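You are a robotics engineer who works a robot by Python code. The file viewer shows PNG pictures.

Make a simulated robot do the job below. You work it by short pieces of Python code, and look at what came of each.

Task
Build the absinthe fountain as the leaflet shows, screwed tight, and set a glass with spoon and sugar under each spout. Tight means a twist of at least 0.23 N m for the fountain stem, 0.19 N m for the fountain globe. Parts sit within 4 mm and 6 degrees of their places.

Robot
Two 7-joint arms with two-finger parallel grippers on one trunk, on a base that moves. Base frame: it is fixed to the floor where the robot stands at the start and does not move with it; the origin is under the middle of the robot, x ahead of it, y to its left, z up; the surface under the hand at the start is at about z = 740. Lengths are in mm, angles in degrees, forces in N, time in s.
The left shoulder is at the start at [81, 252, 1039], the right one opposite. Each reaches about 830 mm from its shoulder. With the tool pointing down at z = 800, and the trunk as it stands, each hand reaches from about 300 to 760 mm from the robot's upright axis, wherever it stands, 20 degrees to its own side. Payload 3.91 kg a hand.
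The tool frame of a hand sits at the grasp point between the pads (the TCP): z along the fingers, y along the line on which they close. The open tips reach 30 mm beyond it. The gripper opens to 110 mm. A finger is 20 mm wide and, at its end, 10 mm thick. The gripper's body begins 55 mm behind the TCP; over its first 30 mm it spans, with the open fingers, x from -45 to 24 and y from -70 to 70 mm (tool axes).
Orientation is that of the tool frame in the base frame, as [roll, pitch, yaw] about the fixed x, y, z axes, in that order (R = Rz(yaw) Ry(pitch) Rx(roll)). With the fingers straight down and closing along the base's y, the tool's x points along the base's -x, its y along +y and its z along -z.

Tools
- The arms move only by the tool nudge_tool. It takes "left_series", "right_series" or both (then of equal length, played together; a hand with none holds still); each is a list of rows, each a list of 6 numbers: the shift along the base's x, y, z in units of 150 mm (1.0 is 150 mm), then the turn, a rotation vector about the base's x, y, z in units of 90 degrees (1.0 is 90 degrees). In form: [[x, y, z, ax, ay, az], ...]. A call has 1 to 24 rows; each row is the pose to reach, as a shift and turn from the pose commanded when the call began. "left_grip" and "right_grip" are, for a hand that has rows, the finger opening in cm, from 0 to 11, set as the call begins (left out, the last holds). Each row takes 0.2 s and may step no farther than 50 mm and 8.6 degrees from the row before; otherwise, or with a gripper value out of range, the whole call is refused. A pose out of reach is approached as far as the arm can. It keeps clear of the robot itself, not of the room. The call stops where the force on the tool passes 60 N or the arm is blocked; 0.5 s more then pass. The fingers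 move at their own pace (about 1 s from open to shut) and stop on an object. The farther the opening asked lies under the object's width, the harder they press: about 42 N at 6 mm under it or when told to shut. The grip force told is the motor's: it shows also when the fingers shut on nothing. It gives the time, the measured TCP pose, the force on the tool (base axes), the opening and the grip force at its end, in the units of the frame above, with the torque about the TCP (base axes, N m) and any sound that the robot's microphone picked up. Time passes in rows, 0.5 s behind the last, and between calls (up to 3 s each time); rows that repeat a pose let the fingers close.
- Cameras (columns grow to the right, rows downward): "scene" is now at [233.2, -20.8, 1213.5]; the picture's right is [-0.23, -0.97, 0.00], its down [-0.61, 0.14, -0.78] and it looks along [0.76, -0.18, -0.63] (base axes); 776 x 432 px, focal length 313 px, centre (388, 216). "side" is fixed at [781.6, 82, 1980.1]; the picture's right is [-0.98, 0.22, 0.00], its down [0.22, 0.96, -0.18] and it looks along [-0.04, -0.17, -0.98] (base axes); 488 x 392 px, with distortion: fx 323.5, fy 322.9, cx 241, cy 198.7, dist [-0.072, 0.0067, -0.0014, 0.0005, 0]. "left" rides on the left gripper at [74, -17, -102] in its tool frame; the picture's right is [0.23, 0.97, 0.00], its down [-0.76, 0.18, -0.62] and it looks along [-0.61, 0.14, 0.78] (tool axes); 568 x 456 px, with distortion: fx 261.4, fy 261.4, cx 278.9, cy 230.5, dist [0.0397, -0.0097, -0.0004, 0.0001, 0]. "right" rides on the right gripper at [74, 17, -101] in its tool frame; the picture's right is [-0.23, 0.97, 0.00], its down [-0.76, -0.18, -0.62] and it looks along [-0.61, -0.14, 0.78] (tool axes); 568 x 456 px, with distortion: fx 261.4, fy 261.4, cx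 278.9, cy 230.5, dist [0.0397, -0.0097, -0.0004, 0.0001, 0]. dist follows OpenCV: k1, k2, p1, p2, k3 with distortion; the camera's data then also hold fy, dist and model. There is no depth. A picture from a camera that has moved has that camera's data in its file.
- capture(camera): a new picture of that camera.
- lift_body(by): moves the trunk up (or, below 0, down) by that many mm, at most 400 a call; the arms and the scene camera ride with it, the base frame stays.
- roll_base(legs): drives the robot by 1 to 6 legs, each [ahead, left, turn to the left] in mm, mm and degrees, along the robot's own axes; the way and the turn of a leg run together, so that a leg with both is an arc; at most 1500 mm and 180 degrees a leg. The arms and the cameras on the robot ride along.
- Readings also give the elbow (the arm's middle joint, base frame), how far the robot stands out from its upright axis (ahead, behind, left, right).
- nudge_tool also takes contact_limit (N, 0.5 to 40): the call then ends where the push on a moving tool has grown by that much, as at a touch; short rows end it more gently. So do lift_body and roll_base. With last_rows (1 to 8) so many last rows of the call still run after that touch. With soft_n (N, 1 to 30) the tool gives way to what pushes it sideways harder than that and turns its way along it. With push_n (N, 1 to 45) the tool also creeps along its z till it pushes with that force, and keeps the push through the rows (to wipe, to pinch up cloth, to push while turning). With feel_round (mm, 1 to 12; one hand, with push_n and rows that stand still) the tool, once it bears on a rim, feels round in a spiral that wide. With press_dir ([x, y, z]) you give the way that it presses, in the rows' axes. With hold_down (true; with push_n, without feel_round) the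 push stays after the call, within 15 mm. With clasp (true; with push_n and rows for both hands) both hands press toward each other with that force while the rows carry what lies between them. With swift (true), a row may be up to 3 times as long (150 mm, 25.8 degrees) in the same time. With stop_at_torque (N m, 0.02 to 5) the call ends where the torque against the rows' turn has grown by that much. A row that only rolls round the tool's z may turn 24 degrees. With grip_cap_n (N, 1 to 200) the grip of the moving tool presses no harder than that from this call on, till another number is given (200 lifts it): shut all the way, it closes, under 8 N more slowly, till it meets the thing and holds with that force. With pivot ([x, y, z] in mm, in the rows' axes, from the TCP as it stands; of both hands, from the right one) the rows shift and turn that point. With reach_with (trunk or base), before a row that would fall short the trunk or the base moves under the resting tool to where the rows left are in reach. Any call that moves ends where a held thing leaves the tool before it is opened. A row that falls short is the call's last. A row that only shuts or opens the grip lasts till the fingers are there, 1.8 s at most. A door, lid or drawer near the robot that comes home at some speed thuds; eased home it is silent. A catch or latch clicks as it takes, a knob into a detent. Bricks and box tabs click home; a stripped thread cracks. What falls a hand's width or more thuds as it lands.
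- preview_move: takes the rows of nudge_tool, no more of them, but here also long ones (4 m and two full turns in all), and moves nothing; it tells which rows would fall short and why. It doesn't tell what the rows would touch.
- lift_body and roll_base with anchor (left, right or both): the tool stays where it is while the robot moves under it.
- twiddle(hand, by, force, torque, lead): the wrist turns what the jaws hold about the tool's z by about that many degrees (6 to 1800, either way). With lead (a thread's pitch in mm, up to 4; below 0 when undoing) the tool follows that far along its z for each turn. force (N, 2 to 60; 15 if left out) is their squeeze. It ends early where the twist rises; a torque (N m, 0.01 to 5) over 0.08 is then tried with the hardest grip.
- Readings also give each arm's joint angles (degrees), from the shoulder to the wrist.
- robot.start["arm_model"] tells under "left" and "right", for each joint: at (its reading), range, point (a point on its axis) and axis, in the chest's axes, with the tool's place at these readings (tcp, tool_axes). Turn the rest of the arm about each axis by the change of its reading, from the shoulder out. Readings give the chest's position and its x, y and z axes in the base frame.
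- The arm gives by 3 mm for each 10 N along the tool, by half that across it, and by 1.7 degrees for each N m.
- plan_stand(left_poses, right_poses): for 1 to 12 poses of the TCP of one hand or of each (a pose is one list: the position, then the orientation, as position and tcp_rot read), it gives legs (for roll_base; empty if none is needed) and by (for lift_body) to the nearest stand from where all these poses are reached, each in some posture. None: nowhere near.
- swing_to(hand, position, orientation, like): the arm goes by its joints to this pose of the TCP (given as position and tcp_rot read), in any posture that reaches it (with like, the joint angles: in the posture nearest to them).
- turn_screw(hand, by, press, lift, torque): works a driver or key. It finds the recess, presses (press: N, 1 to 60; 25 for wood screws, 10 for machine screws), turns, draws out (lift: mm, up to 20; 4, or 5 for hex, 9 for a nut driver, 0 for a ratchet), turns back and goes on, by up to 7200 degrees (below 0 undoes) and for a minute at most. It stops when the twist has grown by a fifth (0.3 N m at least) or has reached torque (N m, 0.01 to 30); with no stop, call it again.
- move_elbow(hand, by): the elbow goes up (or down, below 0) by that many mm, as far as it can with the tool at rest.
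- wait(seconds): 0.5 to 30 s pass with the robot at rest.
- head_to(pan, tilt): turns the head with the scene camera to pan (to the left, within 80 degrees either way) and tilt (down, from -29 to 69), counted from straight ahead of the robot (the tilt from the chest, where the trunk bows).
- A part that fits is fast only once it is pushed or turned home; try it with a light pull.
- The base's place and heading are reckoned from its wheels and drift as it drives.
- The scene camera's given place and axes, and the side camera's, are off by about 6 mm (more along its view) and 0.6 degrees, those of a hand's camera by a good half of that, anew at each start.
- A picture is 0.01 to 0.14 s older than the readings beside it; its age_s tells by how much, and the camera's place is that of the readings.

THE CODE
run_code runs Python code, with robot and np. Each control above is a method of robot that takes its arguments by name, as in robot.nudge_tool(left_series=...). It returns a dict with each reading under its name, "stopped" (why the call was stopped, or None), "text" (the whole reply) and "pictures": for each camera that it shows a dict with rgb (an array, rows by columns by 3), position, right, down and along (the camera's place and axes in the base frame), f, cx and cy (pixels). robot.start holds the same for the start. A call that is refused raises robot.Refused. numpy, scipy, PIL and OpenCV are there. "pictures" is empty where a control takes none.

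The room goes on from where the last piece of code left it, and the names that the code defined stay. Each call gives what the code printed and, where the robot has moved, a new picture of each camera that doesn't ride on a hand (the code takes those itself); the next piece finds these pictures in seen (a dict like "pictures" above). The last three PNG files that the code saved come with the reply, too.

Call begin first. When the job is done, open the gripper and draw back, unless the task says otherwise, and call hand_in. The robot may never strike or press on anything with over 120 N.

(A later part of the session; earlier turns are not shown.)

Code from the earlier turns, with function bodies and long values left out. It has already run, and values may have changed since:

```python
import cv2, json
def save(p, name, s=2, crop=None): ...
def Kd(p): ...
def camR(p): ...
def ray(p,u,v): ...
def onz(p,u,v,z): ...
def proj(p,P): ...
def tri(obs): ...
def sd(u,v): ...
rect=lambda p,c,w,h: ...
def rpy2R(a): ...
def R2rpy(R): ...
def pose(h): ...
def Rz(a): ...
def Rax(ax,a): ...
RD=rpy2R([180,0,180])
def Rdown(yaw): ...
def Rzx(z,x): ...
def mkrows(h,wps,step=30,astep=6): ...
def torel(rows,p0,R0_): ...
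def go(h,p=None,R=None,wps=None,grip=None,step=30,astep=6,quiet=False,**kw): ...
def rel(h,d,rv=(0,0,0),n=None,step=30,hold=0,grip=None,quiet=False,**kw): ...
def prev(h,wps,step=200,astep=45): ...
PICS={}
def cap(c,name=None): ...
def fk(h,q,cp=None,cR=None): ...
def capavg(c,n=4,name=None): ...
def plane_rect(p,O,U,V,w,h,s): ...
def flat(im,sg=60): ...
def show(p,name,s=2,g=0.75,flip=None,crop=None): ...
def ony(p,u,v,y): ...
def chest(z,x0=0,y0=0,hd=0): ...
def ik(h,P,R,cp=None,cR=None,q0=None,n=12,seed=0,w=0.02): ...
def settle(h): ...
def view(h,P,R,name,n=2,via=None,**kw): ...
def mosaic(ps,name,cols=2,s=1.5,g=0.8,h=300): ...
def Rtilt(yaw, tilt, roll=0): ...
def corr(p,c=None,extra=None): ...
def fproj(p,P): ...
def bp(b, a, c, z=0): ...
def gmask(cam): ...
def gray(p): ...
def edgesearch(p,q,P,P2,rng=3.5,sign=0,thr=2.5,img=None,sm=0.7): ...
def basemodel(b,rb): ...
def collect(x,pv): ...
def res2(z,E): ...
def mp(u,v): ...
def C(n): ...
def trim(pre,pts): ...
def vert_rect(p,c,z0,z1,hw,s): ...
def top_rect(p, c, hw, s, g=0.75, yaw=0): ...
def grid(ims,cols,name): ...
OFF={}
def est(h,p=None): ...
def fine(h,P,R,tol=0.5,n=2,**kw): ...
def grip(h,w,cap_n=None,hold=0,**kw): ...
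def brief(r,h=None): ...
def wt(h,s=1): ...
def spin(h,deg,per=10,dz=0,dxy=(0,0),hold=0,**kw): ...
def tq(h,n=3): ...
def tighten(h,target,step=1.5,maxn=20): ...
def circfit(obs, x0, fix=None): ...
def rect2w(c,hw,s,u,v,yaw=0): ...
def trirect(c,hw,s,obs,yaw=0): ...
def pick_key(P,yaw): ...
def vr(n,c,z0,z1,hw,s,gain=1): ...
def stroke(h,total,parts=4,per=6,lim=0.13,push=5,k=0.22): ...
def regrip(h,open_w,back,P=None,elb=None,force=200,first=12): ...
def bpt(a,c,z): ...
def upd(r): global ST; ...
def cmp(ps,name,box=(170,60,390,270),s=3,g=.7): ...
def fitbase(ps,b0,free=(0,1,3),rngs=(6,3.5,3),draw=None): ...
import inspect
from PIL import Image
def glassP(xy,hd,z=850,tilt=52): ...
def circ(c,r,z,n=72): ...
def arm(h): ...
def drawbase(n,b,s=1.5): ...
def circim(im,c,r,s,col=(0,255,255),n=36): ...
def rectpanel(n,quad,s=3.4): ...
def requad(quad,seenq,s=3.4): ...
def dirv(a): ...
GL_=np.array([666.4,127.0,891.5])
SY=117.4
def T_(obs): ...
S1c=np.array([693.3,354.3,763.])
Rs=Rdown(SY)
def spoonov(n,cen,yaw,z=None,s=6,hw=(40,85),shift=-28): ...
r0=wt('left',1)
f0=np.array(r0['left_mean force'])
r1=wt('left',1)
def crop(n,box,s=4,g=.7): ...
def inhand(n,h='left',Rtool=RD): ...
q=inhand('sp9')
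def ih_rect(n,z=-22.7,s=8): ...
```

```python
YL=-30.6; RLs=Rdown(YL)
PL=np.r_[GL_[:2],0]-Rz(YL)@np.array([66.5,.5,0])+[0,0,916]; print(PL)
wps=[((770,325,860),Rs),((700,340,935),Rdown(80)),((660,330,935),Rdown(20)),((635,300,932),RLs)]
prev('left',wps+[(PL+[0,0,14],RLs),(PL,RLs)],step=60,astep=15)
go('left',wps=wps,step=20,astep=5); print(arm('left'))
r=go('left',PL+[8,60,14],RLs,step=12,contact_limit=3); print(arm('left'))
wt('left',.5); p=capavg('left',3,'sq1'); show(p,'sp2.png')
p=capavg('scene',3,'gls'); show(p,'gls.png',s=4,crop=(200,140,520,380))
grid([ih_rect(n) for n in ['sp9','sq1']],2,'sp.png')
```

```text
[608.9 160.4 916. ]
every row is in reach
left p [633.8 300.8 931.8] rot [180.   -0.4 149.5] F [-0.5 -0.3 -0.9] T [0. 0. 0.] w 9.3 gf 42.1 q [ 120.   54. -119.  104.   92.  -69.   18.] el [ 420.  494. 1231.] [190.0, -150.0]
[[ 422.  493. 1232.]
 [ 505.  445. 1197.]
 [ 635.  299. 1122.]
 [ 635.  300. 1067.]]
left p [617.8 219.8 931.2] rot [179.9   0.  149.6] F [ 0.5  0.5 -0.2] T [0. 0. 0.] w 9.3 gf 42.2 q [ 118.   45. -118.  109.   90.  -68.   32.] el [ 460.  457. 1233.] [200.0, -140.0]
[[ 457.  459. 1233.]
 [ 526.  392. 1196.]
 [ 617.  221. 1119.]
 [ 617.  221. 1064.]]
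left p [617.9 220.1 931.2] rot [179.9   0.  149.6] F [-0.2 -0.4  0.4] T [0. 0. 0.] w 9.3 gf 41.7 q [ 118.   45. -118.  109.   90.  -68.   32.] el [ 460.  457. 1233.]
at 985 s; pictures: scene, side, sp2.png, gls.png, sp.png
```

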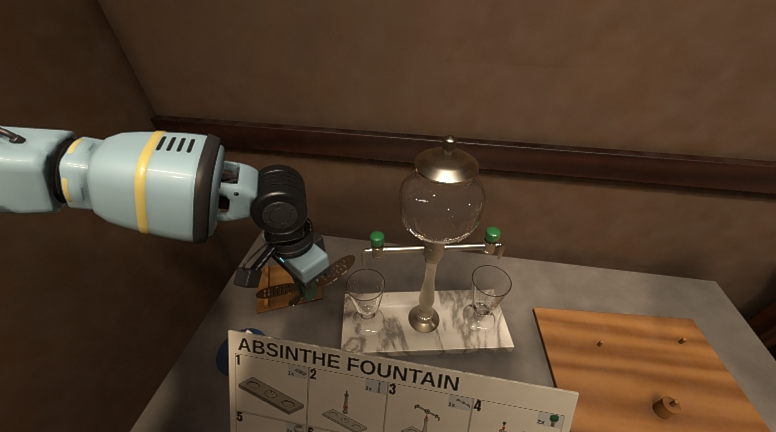

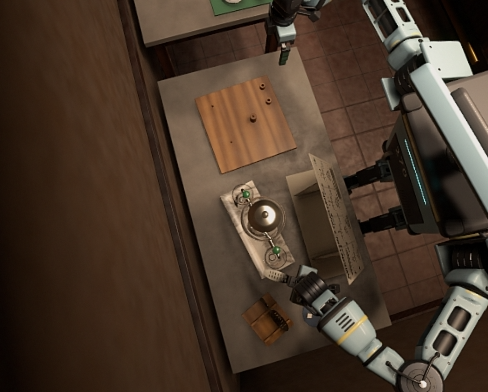

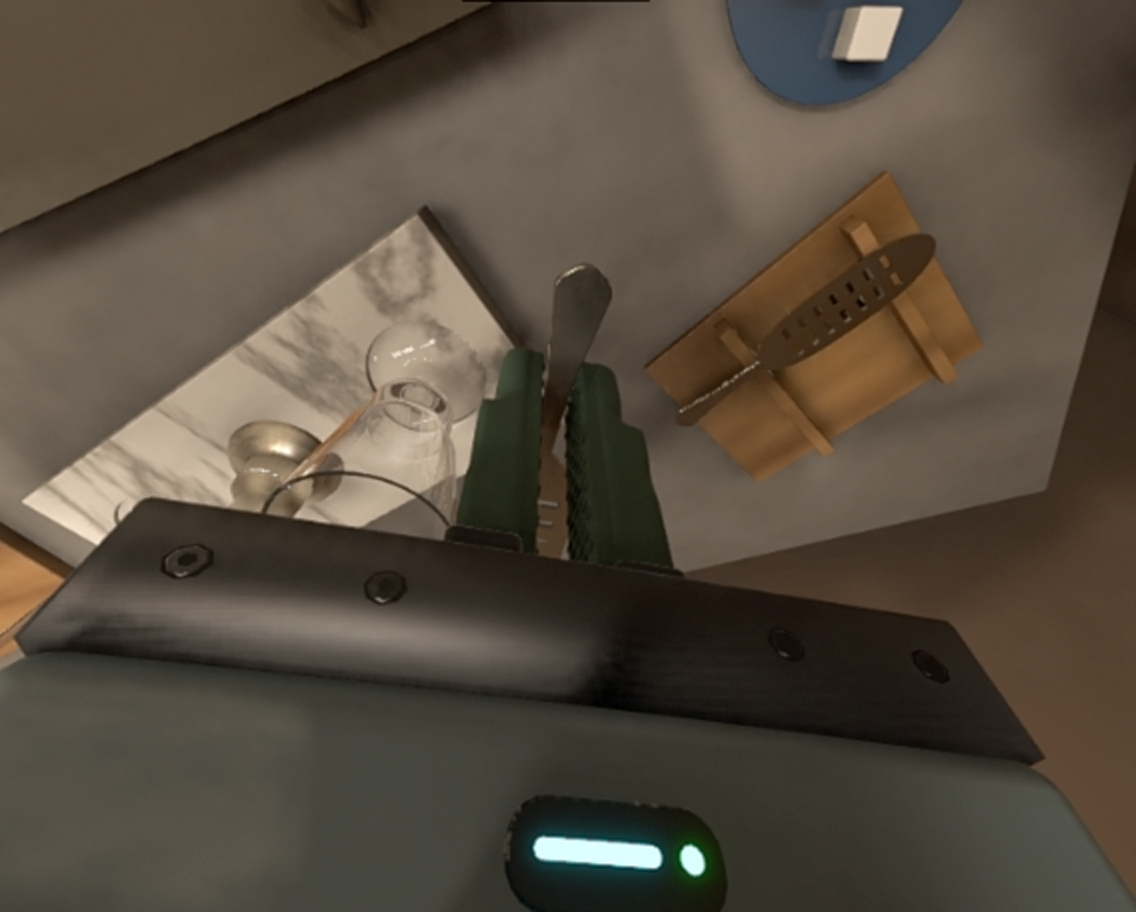

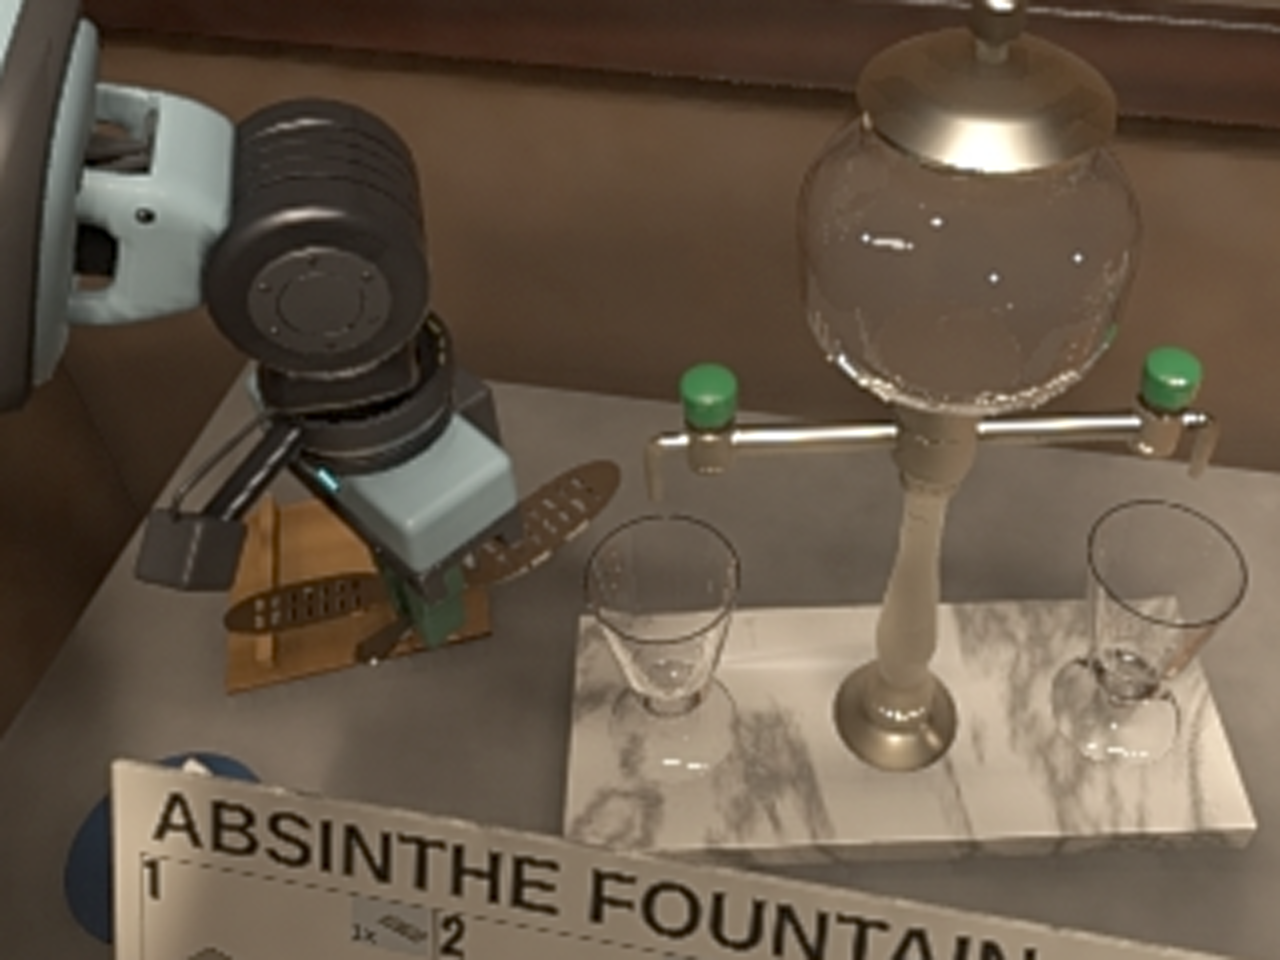

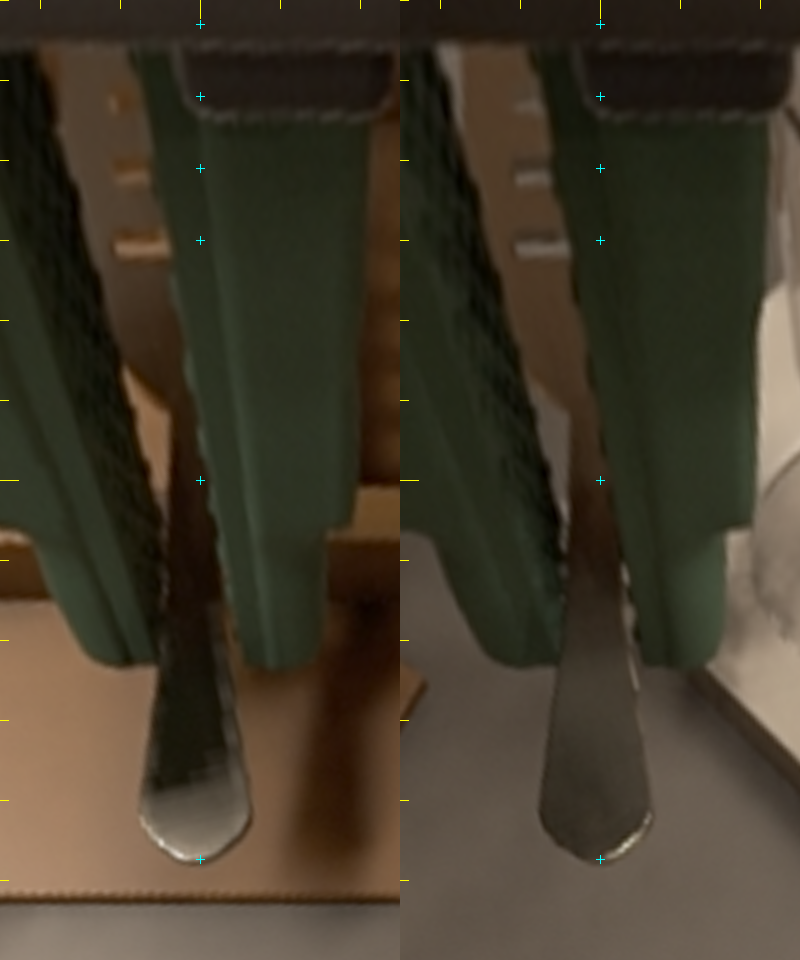

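```python
r=go('left',PL+[0,0,8],RLs,step=8,contact_limit=2)
fine('left',PL+[0,0,8],RLs,contact_limit=2); p=capavg('left',3,'sq2')
def rim_ih(n,zrel,cen=(66.5,.5),s=7):
    q=inhand(n); im=top_rect(q,(cen[0]-15,cen[1],zrel),(50,40),s)
    return circim(im,(50*s,(40-15)*s),36.3,s,n=72)
Pq,_=est('left'); 
grid([rim_ih('sq2',891.5-Pq[2]),circim(top_rect(C('sq1'),GL_,(50,40),7,yaw=YL),(350,280),36.3,7,n=72)],2,'sp.png')
p=capavg('scene',3,'gls'); show(p,'gls.png',s=6,crop=(240,200,440,350))
```

```text
left p [608.6 160.9 922.5] rot [-180.     0.1  149.2] F [-0.1  0.1  0.7] T [0. 0. 0.] w 9.3 gf 42.3 q [ 117.   37. -116.  109.   89.  -68.   40.] el [ 486.  417. 1233.] [210.0, -130.0]
fine left [608.4 160.1 924.3] err [-0.5 -0.4  0.3] [-0.1  0.   0.3]
at 989 s; pictures: scene, side, sp.png, gls.png
```

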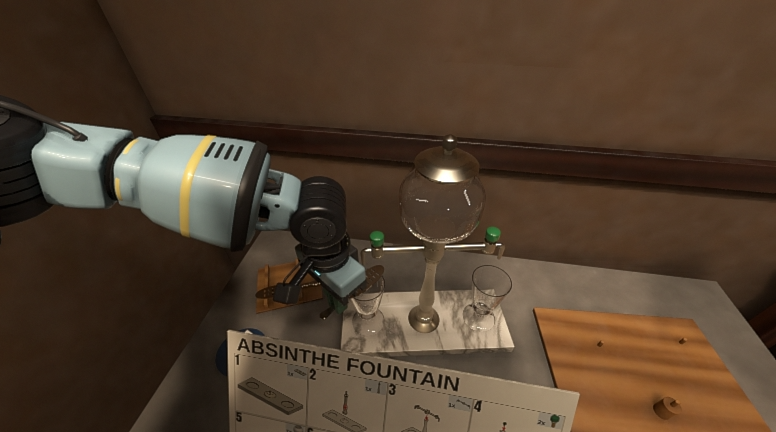

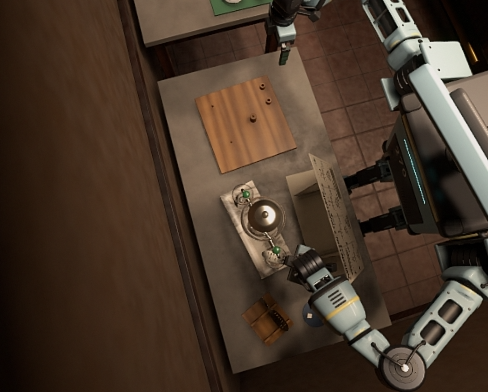

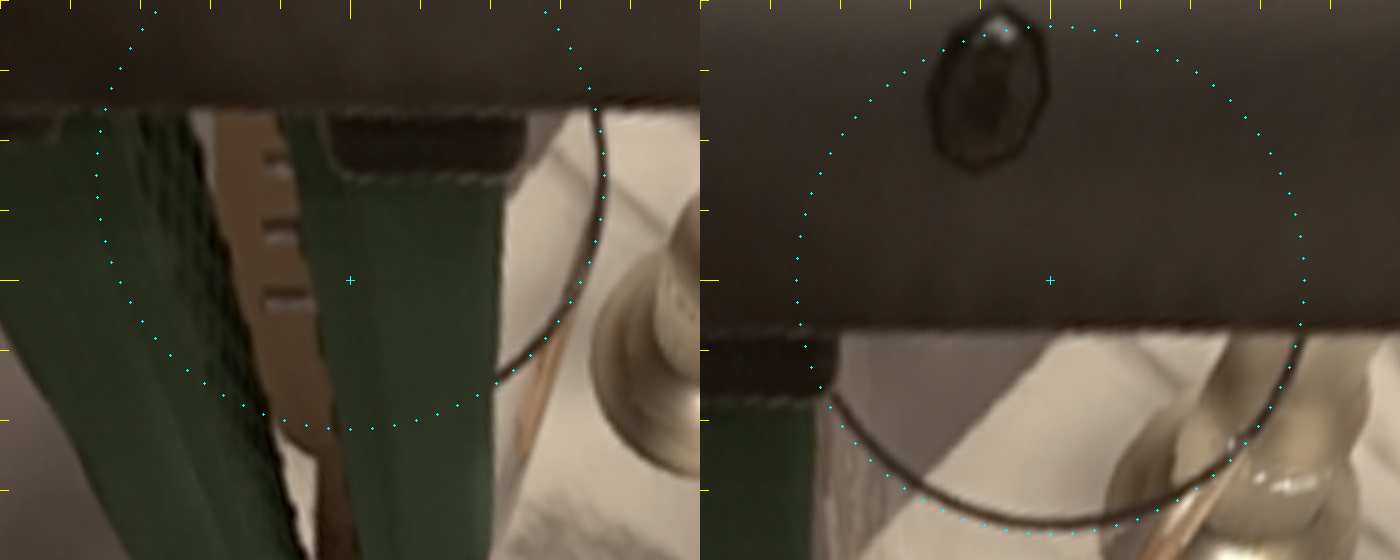

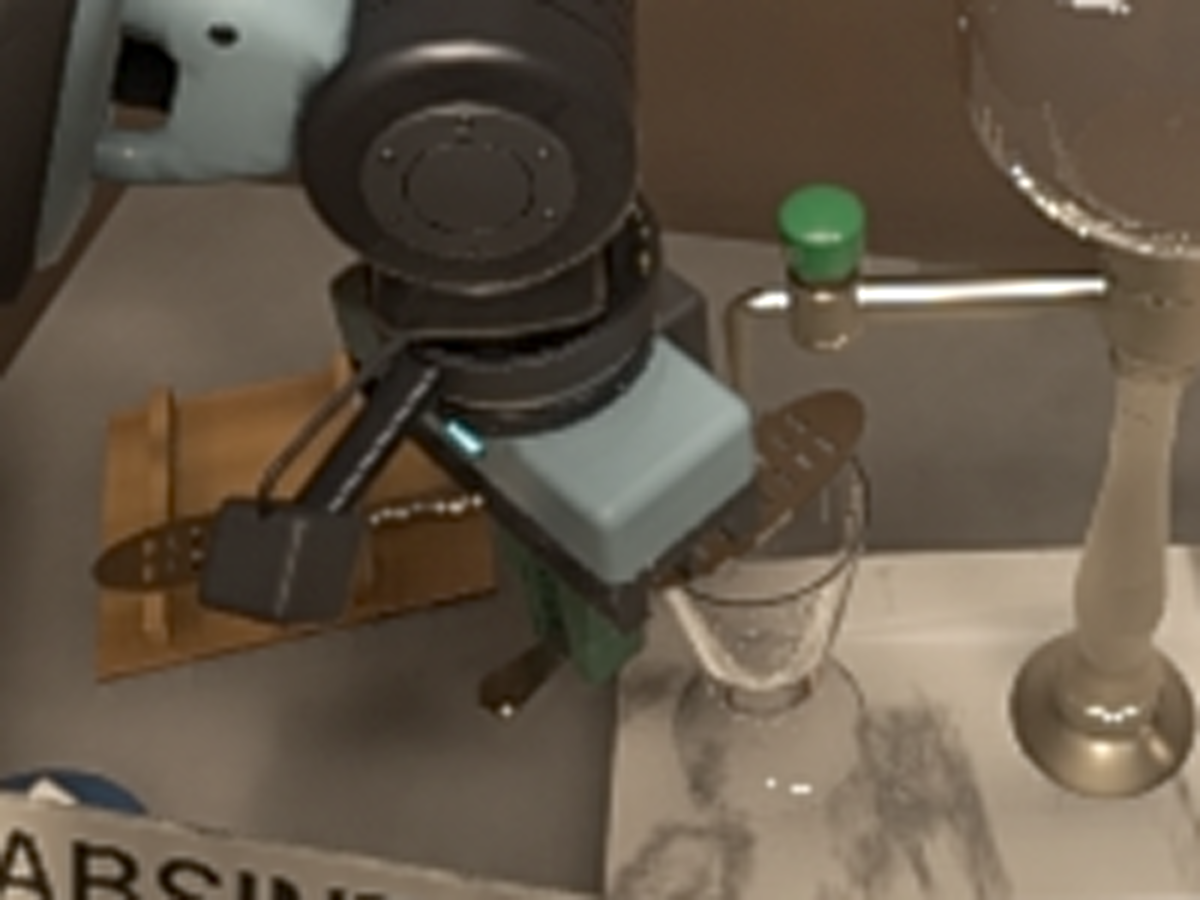

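```python
r0=wt('left',1); f0=np.array(r0['left_mean force'])
r=rel('left',np.r_[0.6*dirv(YL)[:2],-10],n=14,contact_limit=1.2)
r1=wt('left',1); print('dF',np.array(r1['left_mean force'])-f0); Pq,Rq=est('left'); print(Pq)
p=capavg('left',3,'sq3')
grid([rim_ih('sq3',891.5-Pq[2]),ih_rect('sq1',s=5)[20:580],ih_rect('sq3',s=5)[20:580]],3,'sp.png') if False else None
Image.fromarray(np.hstack([rim_ih('sq3',891.5-Pq[2]),ih_rect('sq2',s=5)[20:580],ih_rect('sq3',s=5)[20:580]])).save('sp.png')
p=capavg('scene',3,'gls'); show(p,'gls.png',s=6,crop=(240,200,440,350))
```

```text
left p [608.  160.6 923.3] rot [-179.9    0.   149.7] F [-0.7  0.1  0. ] T [0. 0. 0.] w 9.3 gf 41.5 q [ 117.   37. -116.  109.   89.  -68.   40.] el [ 487.  419. 1233.]
left p [609.9 160.3 917.9] rot [-179.9    0.1  149.7] F [-0.5  0.3 -0.4] T [-0. -0. -0.] w 9.3 gf 42.4 q [ 116.   37. -116.  108.   88.  -67.   40.] el [ 490.  418. 1227.] [210.0, -130.0]
STOPPED stopped in row 13 (left hand): the force on the tool changed by as much as was asked; the commanded pose now lies on the row's line, as far along as the tool got
  >> ["stopped in row 13 (left hand): the force on the tool changed by as much as was asked; the commanded pose now lies on the row's line, as far along as the tool got"]
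left p [608.5 160.  917.1] rot [-179.9    0.1  149.7] F [ 0.2 -0.6  0.6] T [ 0. -0.  0.] w 9.3 gf 42.4 q [ 116.   37. -116.  109.   88.  -67.   41.] el [ 490.  418. 1227.]
dF [-0.1 -0.   0.3]
[608.7 159.3 917.1]
at 994 s; pictures: scene, side, sp.png, gls.png
```

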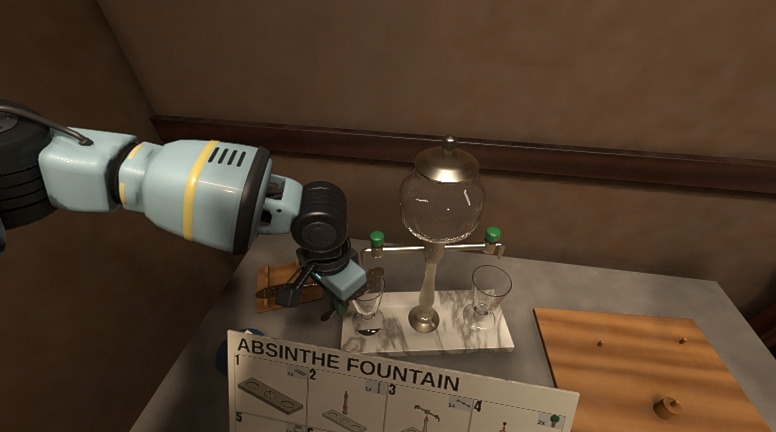

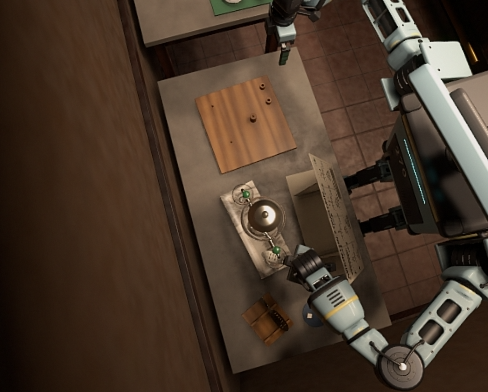

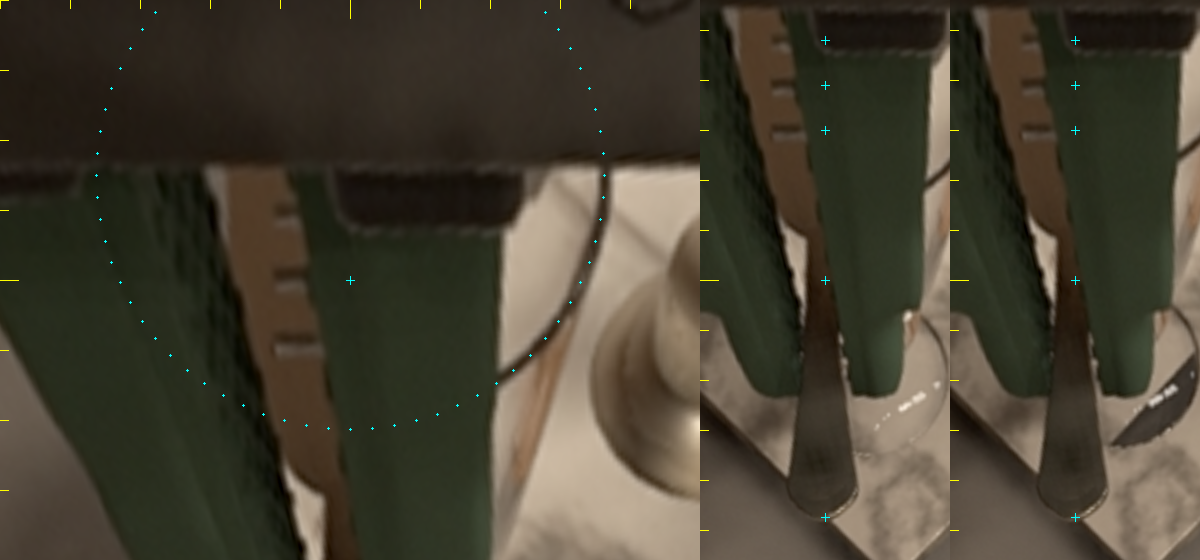

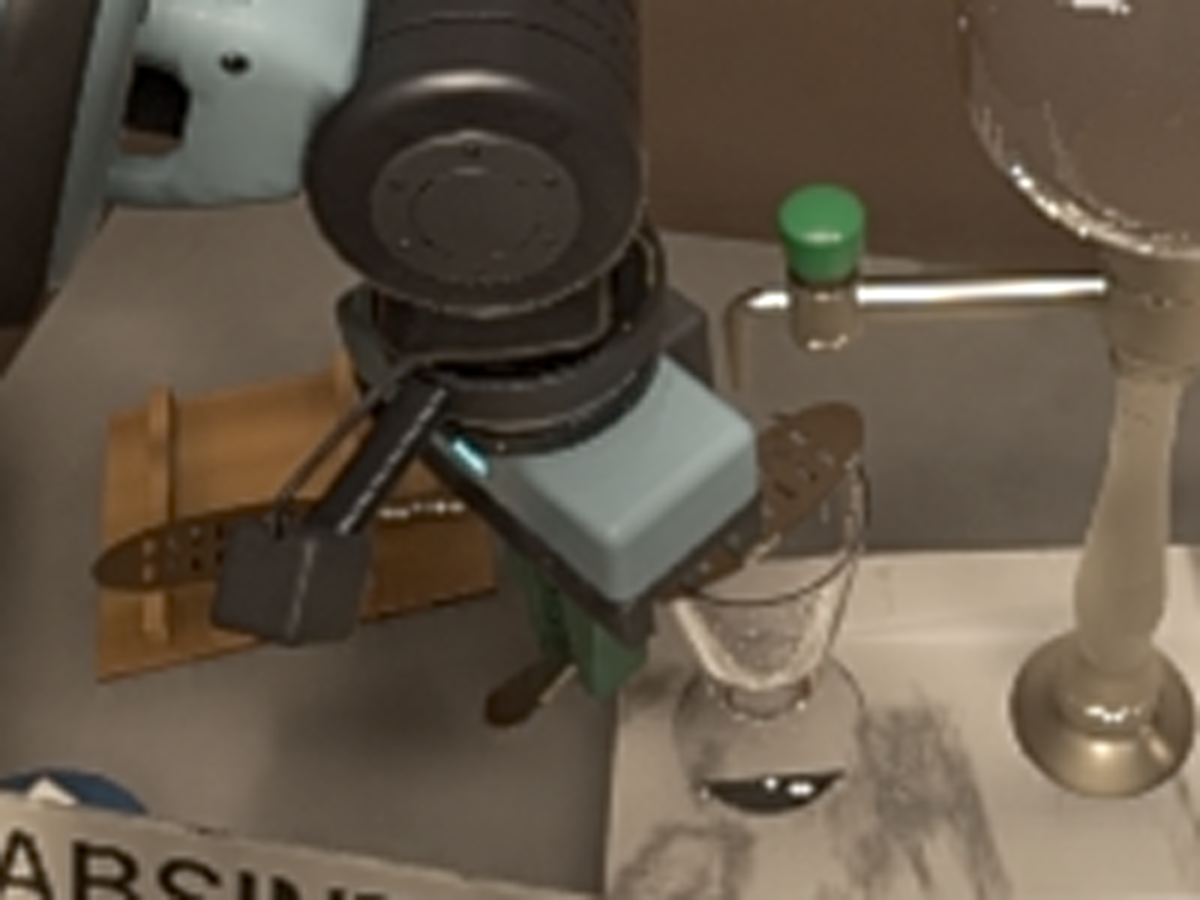

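```python
grip('left',14,5,hold=2); grip('left',26); capavg('left',2,'sq4')
r=rel('left',[0,0,22],step=6,contact_limit=2); capavg('left',2,'sq5')
r=go('left',np.array([630,270,950.]),RLs,step=15,contact_limit=3)
p=view('left',np.array([660,225,985.]),Rtilt(-85,12),'sq6',n=3,grip=100)
show(p,'sp2.png')
def spoonchk(n,cen,yaw,z=894,s=5):
    im=spoonov(n,np.r_[cen[:2],z],yaw,s=s,hw=(50,85)); 
    return im
grid([spoonchk(n,GL_,YL) for n in ['sq4','sq5','sq6']],3,'sp.png')
p=capavg('scene',3,'gls'); show(p,'gls.png',s=6,crop=(300,200,500,350))
```

```text
left p [608.5 160.  917.1] rot [-179.9    0.1  149.7] F [-0.6 -0.5 -0.5] T [ 0. -0.  0.] w 14.4 gf 0.2 q [ 116.   37. -116.  109.   88.  -67.   41.] el [ 490.  418. 1227.] [210.0, -130.0]
left p [608.5 160.  917.1] rot [-179.9    0.1  149.7] F [ 0.5 -0.3 -0.1] T [0. 0. 0.] w 26.4 gf 0.0 q [ 116.   37. -116.  109.   88.  -67.   41.] el [ 490.  418. 1227.] [210.0, -130.0]
left p [609.  159.6 937.4] rot [-179.9    0.1  149.7] F [ 0.2  0.2 -0.4] T [-0. -0.  0.] w 26.4 gf 0.1 q [ 118.   37. -115.  110.   90.  -69.   40.] el [ 487.  421. 1237.] [210.0, -130.0]
left p [630.8 270.2 949.7] rot [179.9   0.1 149.4] F [-0.1 -0.4  0.7] T [0. 0. 0.] w 26.4 gf 0.1 q [ 120.   51. -116.  106.   92.  -72.   22.] el [ 432.  484. 1234.] [190.0, -150.0]
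left p [659.7 226.  987.6] rot [179.9  11.7  94.9] F [-0.3 -0.1 -0.3] T [ 0. -0.  0.] w 98.9 gf 0.0 q [ 118.   49. -108.  101.  101.  -68.  -37.] el [ 442.  476. 1237.] [130.0, -220.0]
at 1005 s; pictures: scene, side, sp2.png, sp.png, gls.png
```

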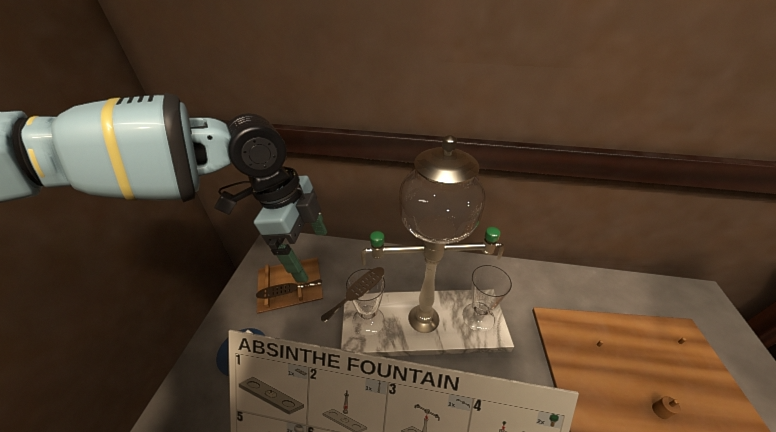

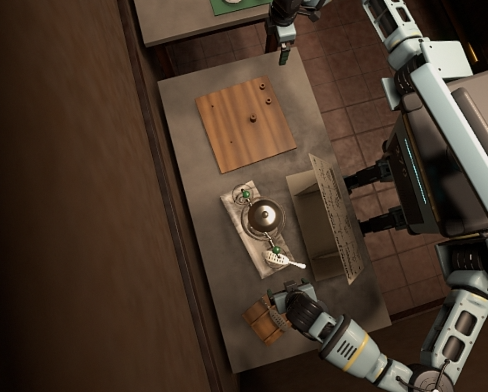

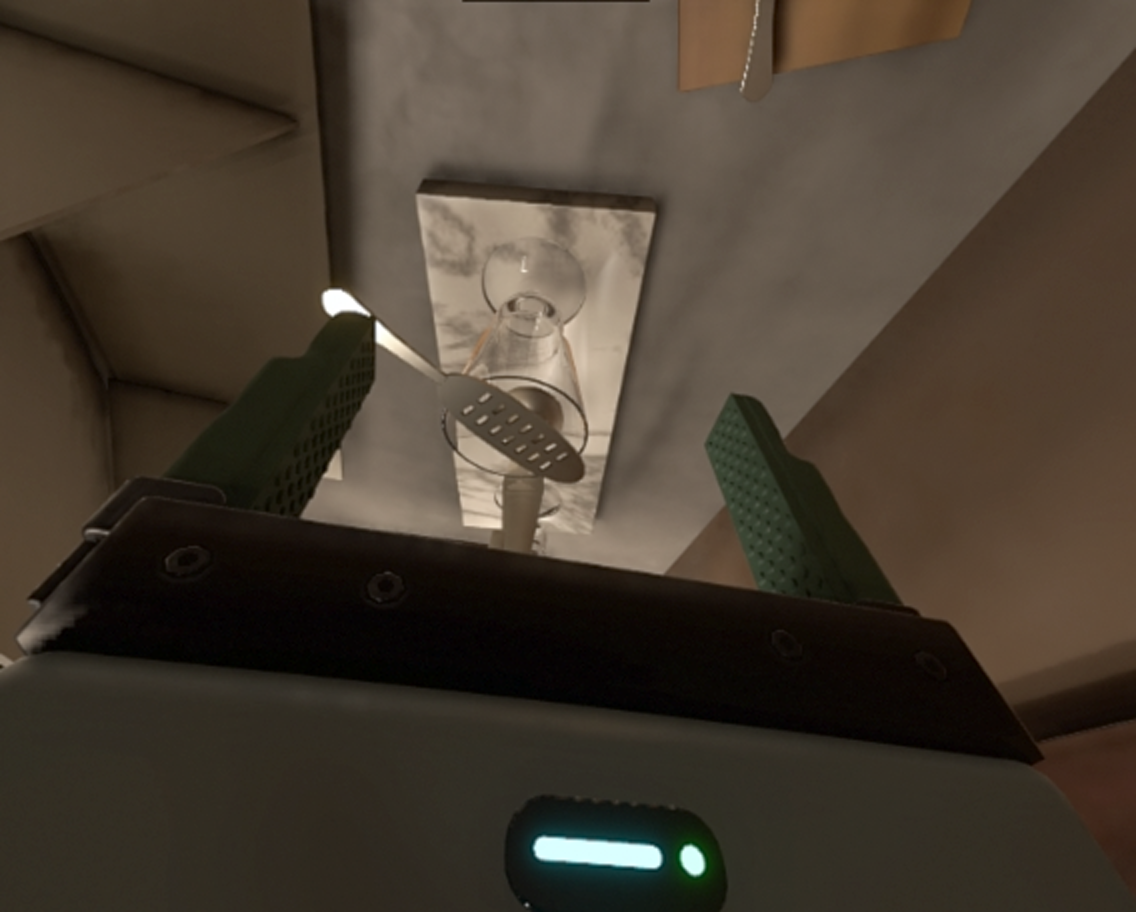

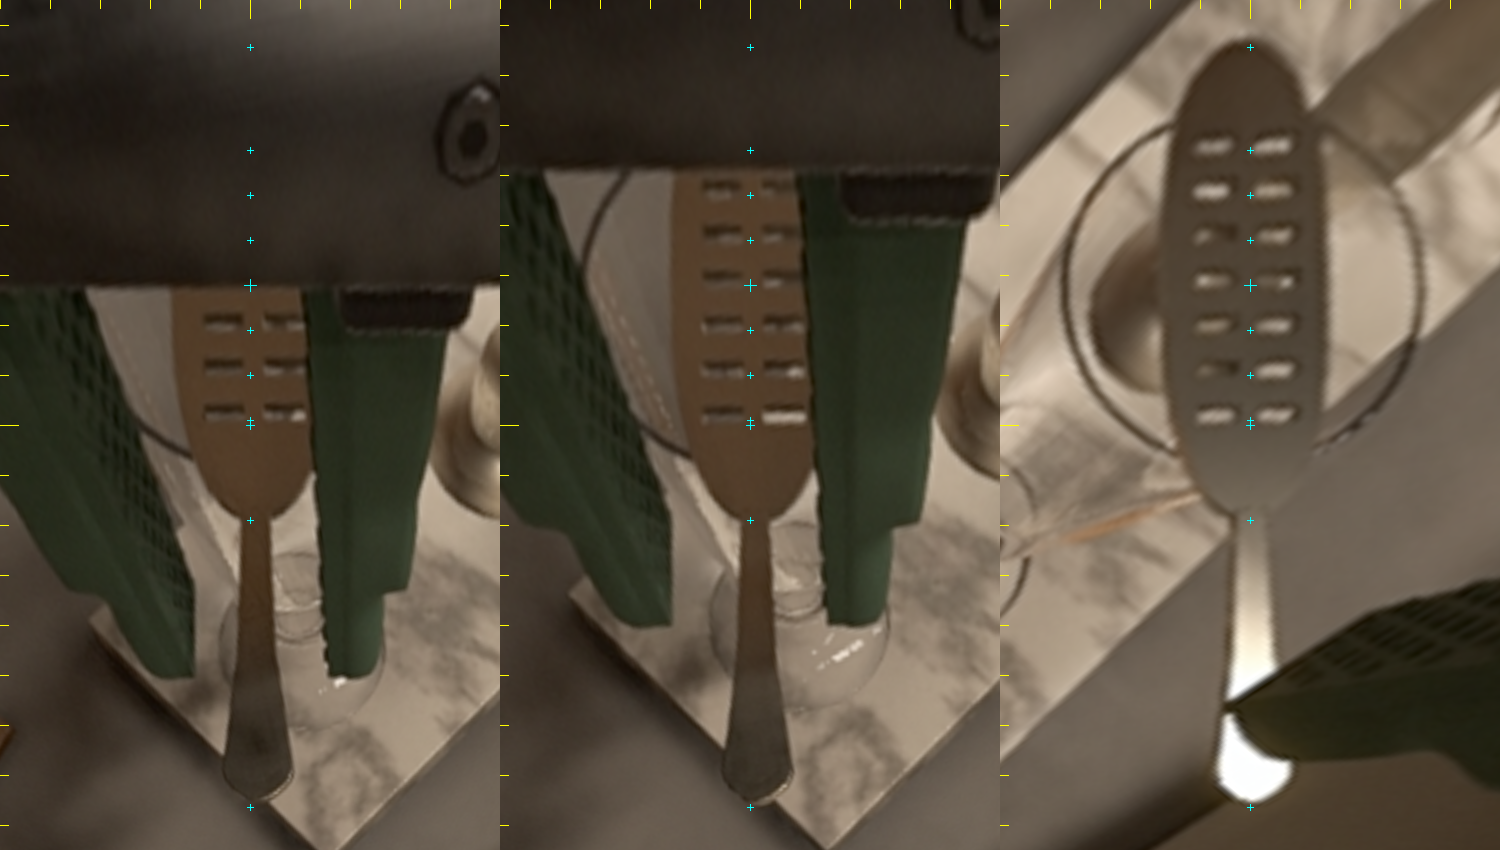

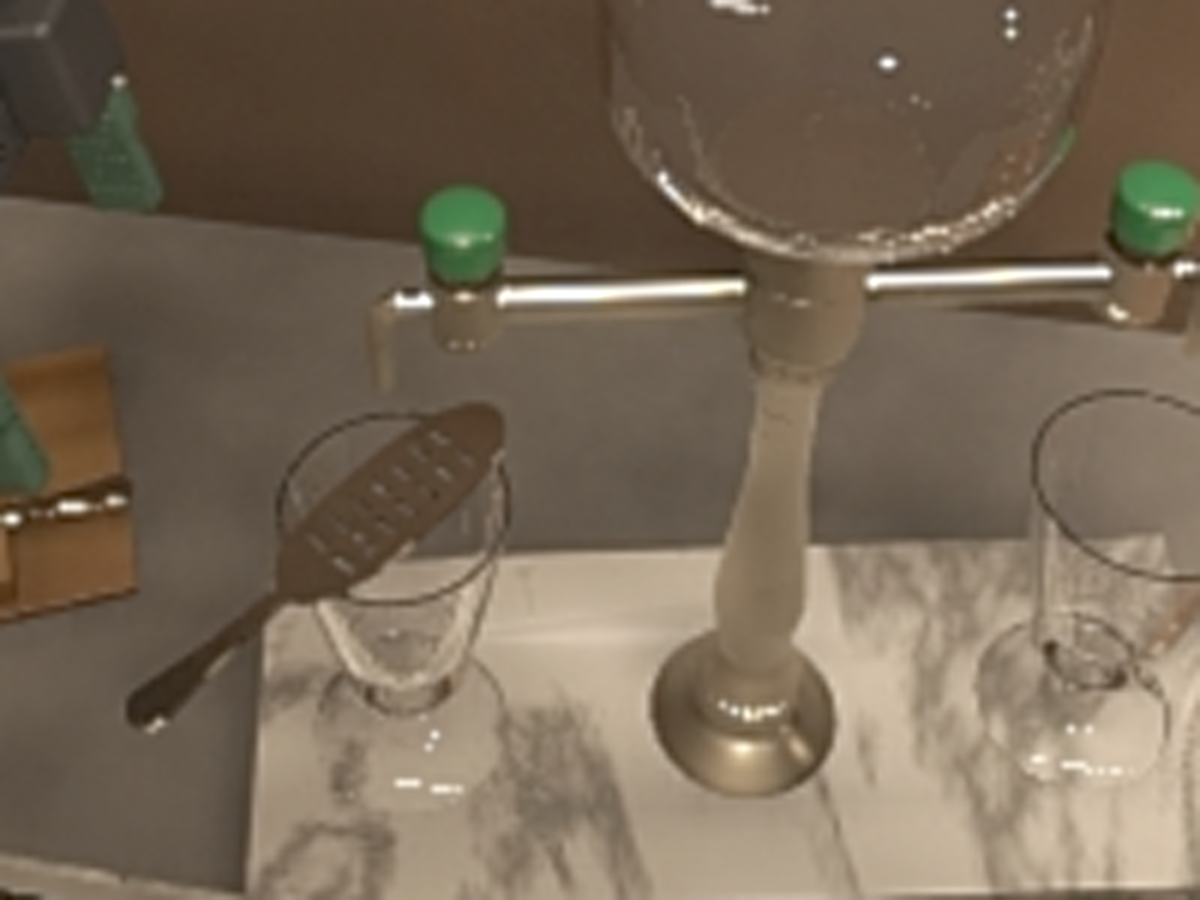

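```python
Ps=S1c-67*dirv(SY)+[0,0,21.7]
wps=[((680,310,960),Rdown(-40)),((710,335,900),Rdown(40)),((720,320,860),Rdown(90))]
go('left',wps=wps[:2],step=25,astep=6,grip=26)
go('left',wps=[wps[2],(Ps+[0,0,35],Rs)],step=20,astep=6); fine('left',Ps+[0,0,35],Rs); capavg('left',3,'st5')
r=go('left',Ps,Rs,step=5,contact_limit=3)
fine('left',Ps,Rs,contact_limit=3); p=capavg('left',3,'st6')
grid([ih_rect('sp6'),ih_rect('st6')],2,'sp.png'); show(p,'sp2.png',s=2)
```

```text
left p [710.4 332.9 899. ] rot [-180.    -0.1 -140.1] F [-0.2  0.5 -0.3] T [ 0. -0. -0.] w 27.5 gf 0.0 q [ 114.   46. -119.   81.   98.  -66.   72.] el [ 458.  462. 1213.] [240.0, -100.0]
left p [722.6 294.9 820.3] rot [-180.     0.1  -62.4] F [-0.6  0.3 -0.1] T [ 0. -0.  0.] w 26.7 gf 0.0 q [ 106.   36. -122.   71.   99.  -57.  151.] el [ 490.  414. 1173.] [320.0, -20.0]
fine left [726.4 294.3 820.1] err [ 2.2 -0.5  0.4] [ 0.1  0.1 -0.1]
left p [722.  295.1 783.3] rot [179.8  -0.3 -62.7] F [-0.2 -0.7 -0.3] T [-0.  -0.1  0. ] w 25.5 gf 0.1 q [ 102.   34. -122.   67.  100.  -54.  149.] el [ 491.  405. 1149.] [320.0, -30.0]
fine left [725.4 294.2 783.5] err [ 1.2 -0.6 -1.2] [ 0.1  0.1 -0. ]
at 1018 s; pictures: scene, side, sp.png, sp2.png
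```

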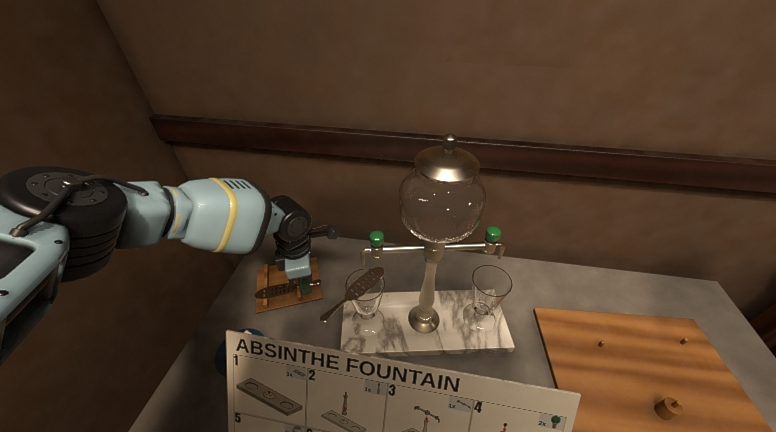

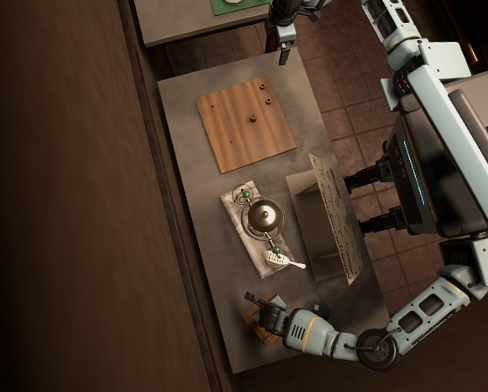

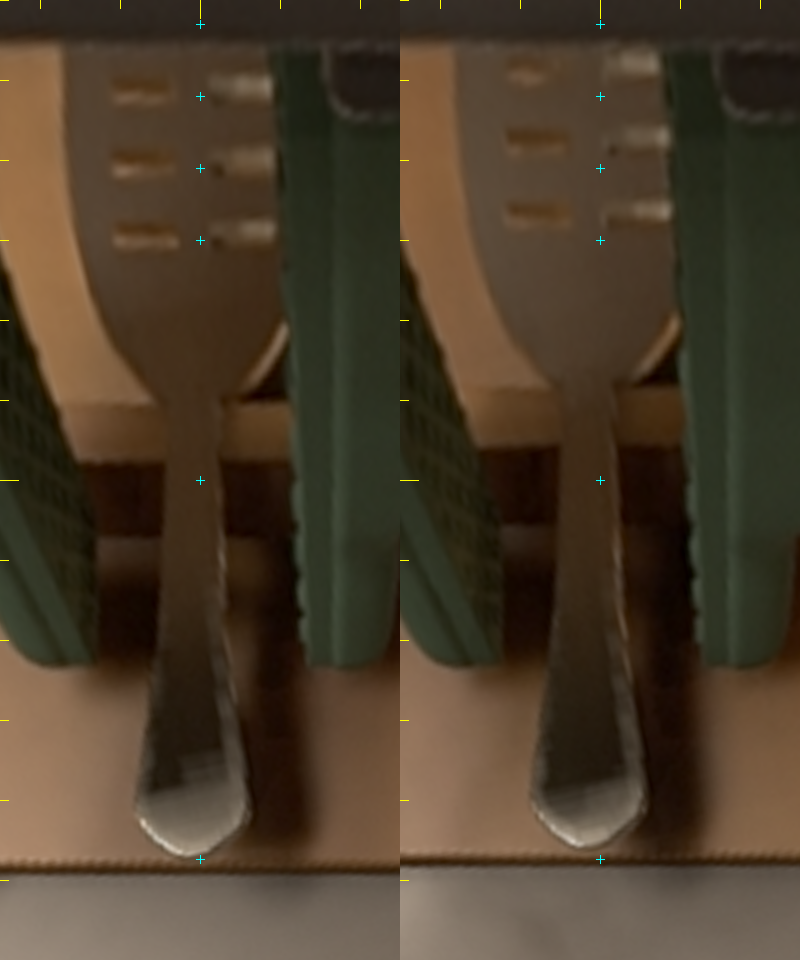

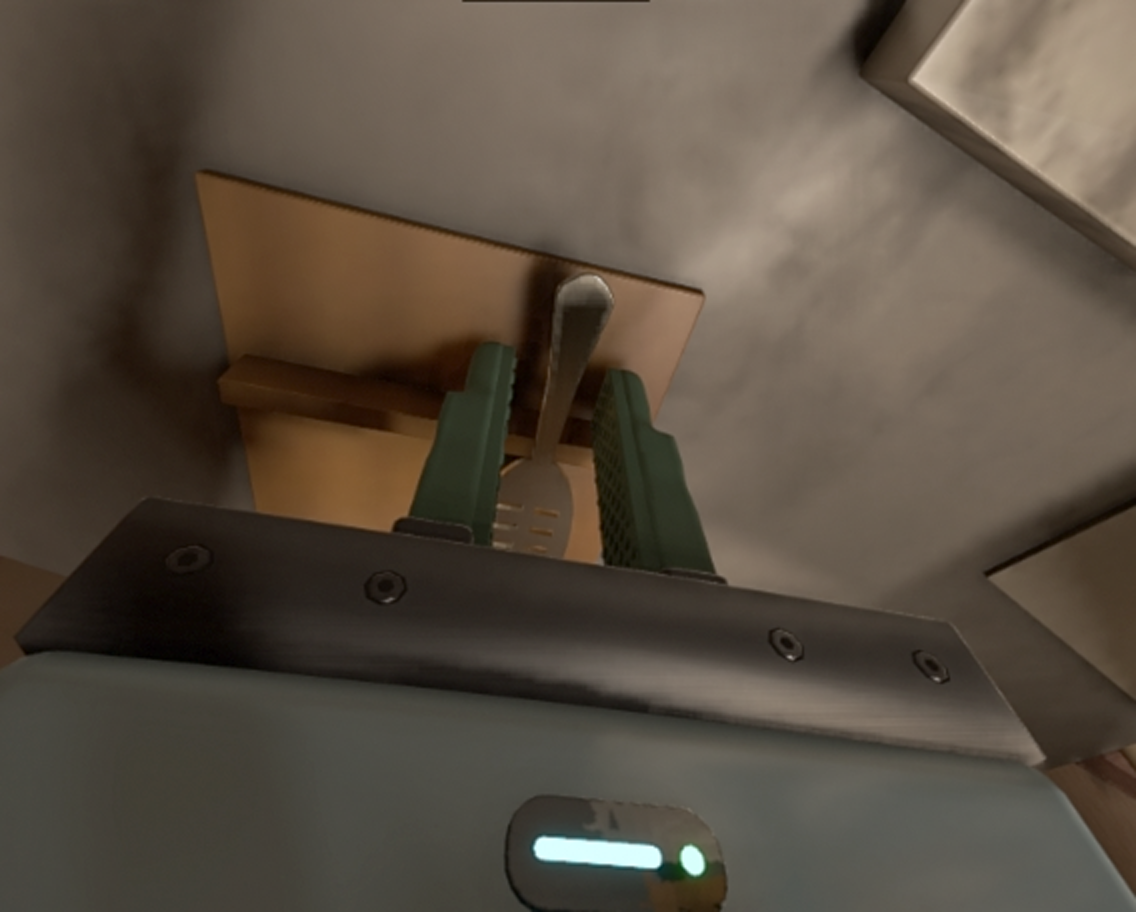

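```python
grip('left',14,5); grip('left',2,5,hold=5); capavg('left',2,'st7')
grip('left',0,35,hold=4); capavg('left',3,'st8'); print(est('left')[0])
rel('left',[0,0,20],step=4); capavg('left',3,'st9')
grid([ih_rect('sp9'),ih_rect('st8',z=-20.3),ih_rect('st9',z=-20.3)],3,'sp.png')
```

```text
left p [724.4 294.7 784.6] rot [180.    0.1 -62.2] F [-0.9 -0.4 -0.1] T [-0.  0.  0.] w 14.1 gf 0.0 q [ 102.   33. -122.   66.  100.  -55.  149.] el [ 492.  403. 1147.] [320.0, -30.0]
left p [724.4 294.8 784.6] rot [180.    0.1 -62.3] F [-0.3 -0.6 -0.5] T [-0.  0. -0.] w 9.7 gf 19.4 q [ 102.   33. -122.   66.  100.  -55.  149.] el [ 492.  403. 1147.] [320.0, -30.0]
left p [724.4 294.8 784.6] rot [180.    0.1 -62.3] F [ 0.1 -0.2 -0.6] T [0. 0. 0.] w 9.5 gf 33.3 q [ 102.   33. -122.   66.  100.  -55.  149.] el [ 492.  403. 1147.] [320.0, -30.0]
[724.5 294.8 784.4]
left p [724.8 295.5 805.2] rot [180.    0.1 -62.3] F [ 0.4 -0.5 -1.2] T [-0.  0. -0.] w 9.5 gf 33.5 q [ 104.   35. -122.   69.   99.  -56.  150.] el [ 492.  408. 1161.] [320.0, -20.0]
at 1024 s; pictures: scene, side, sp.png
```

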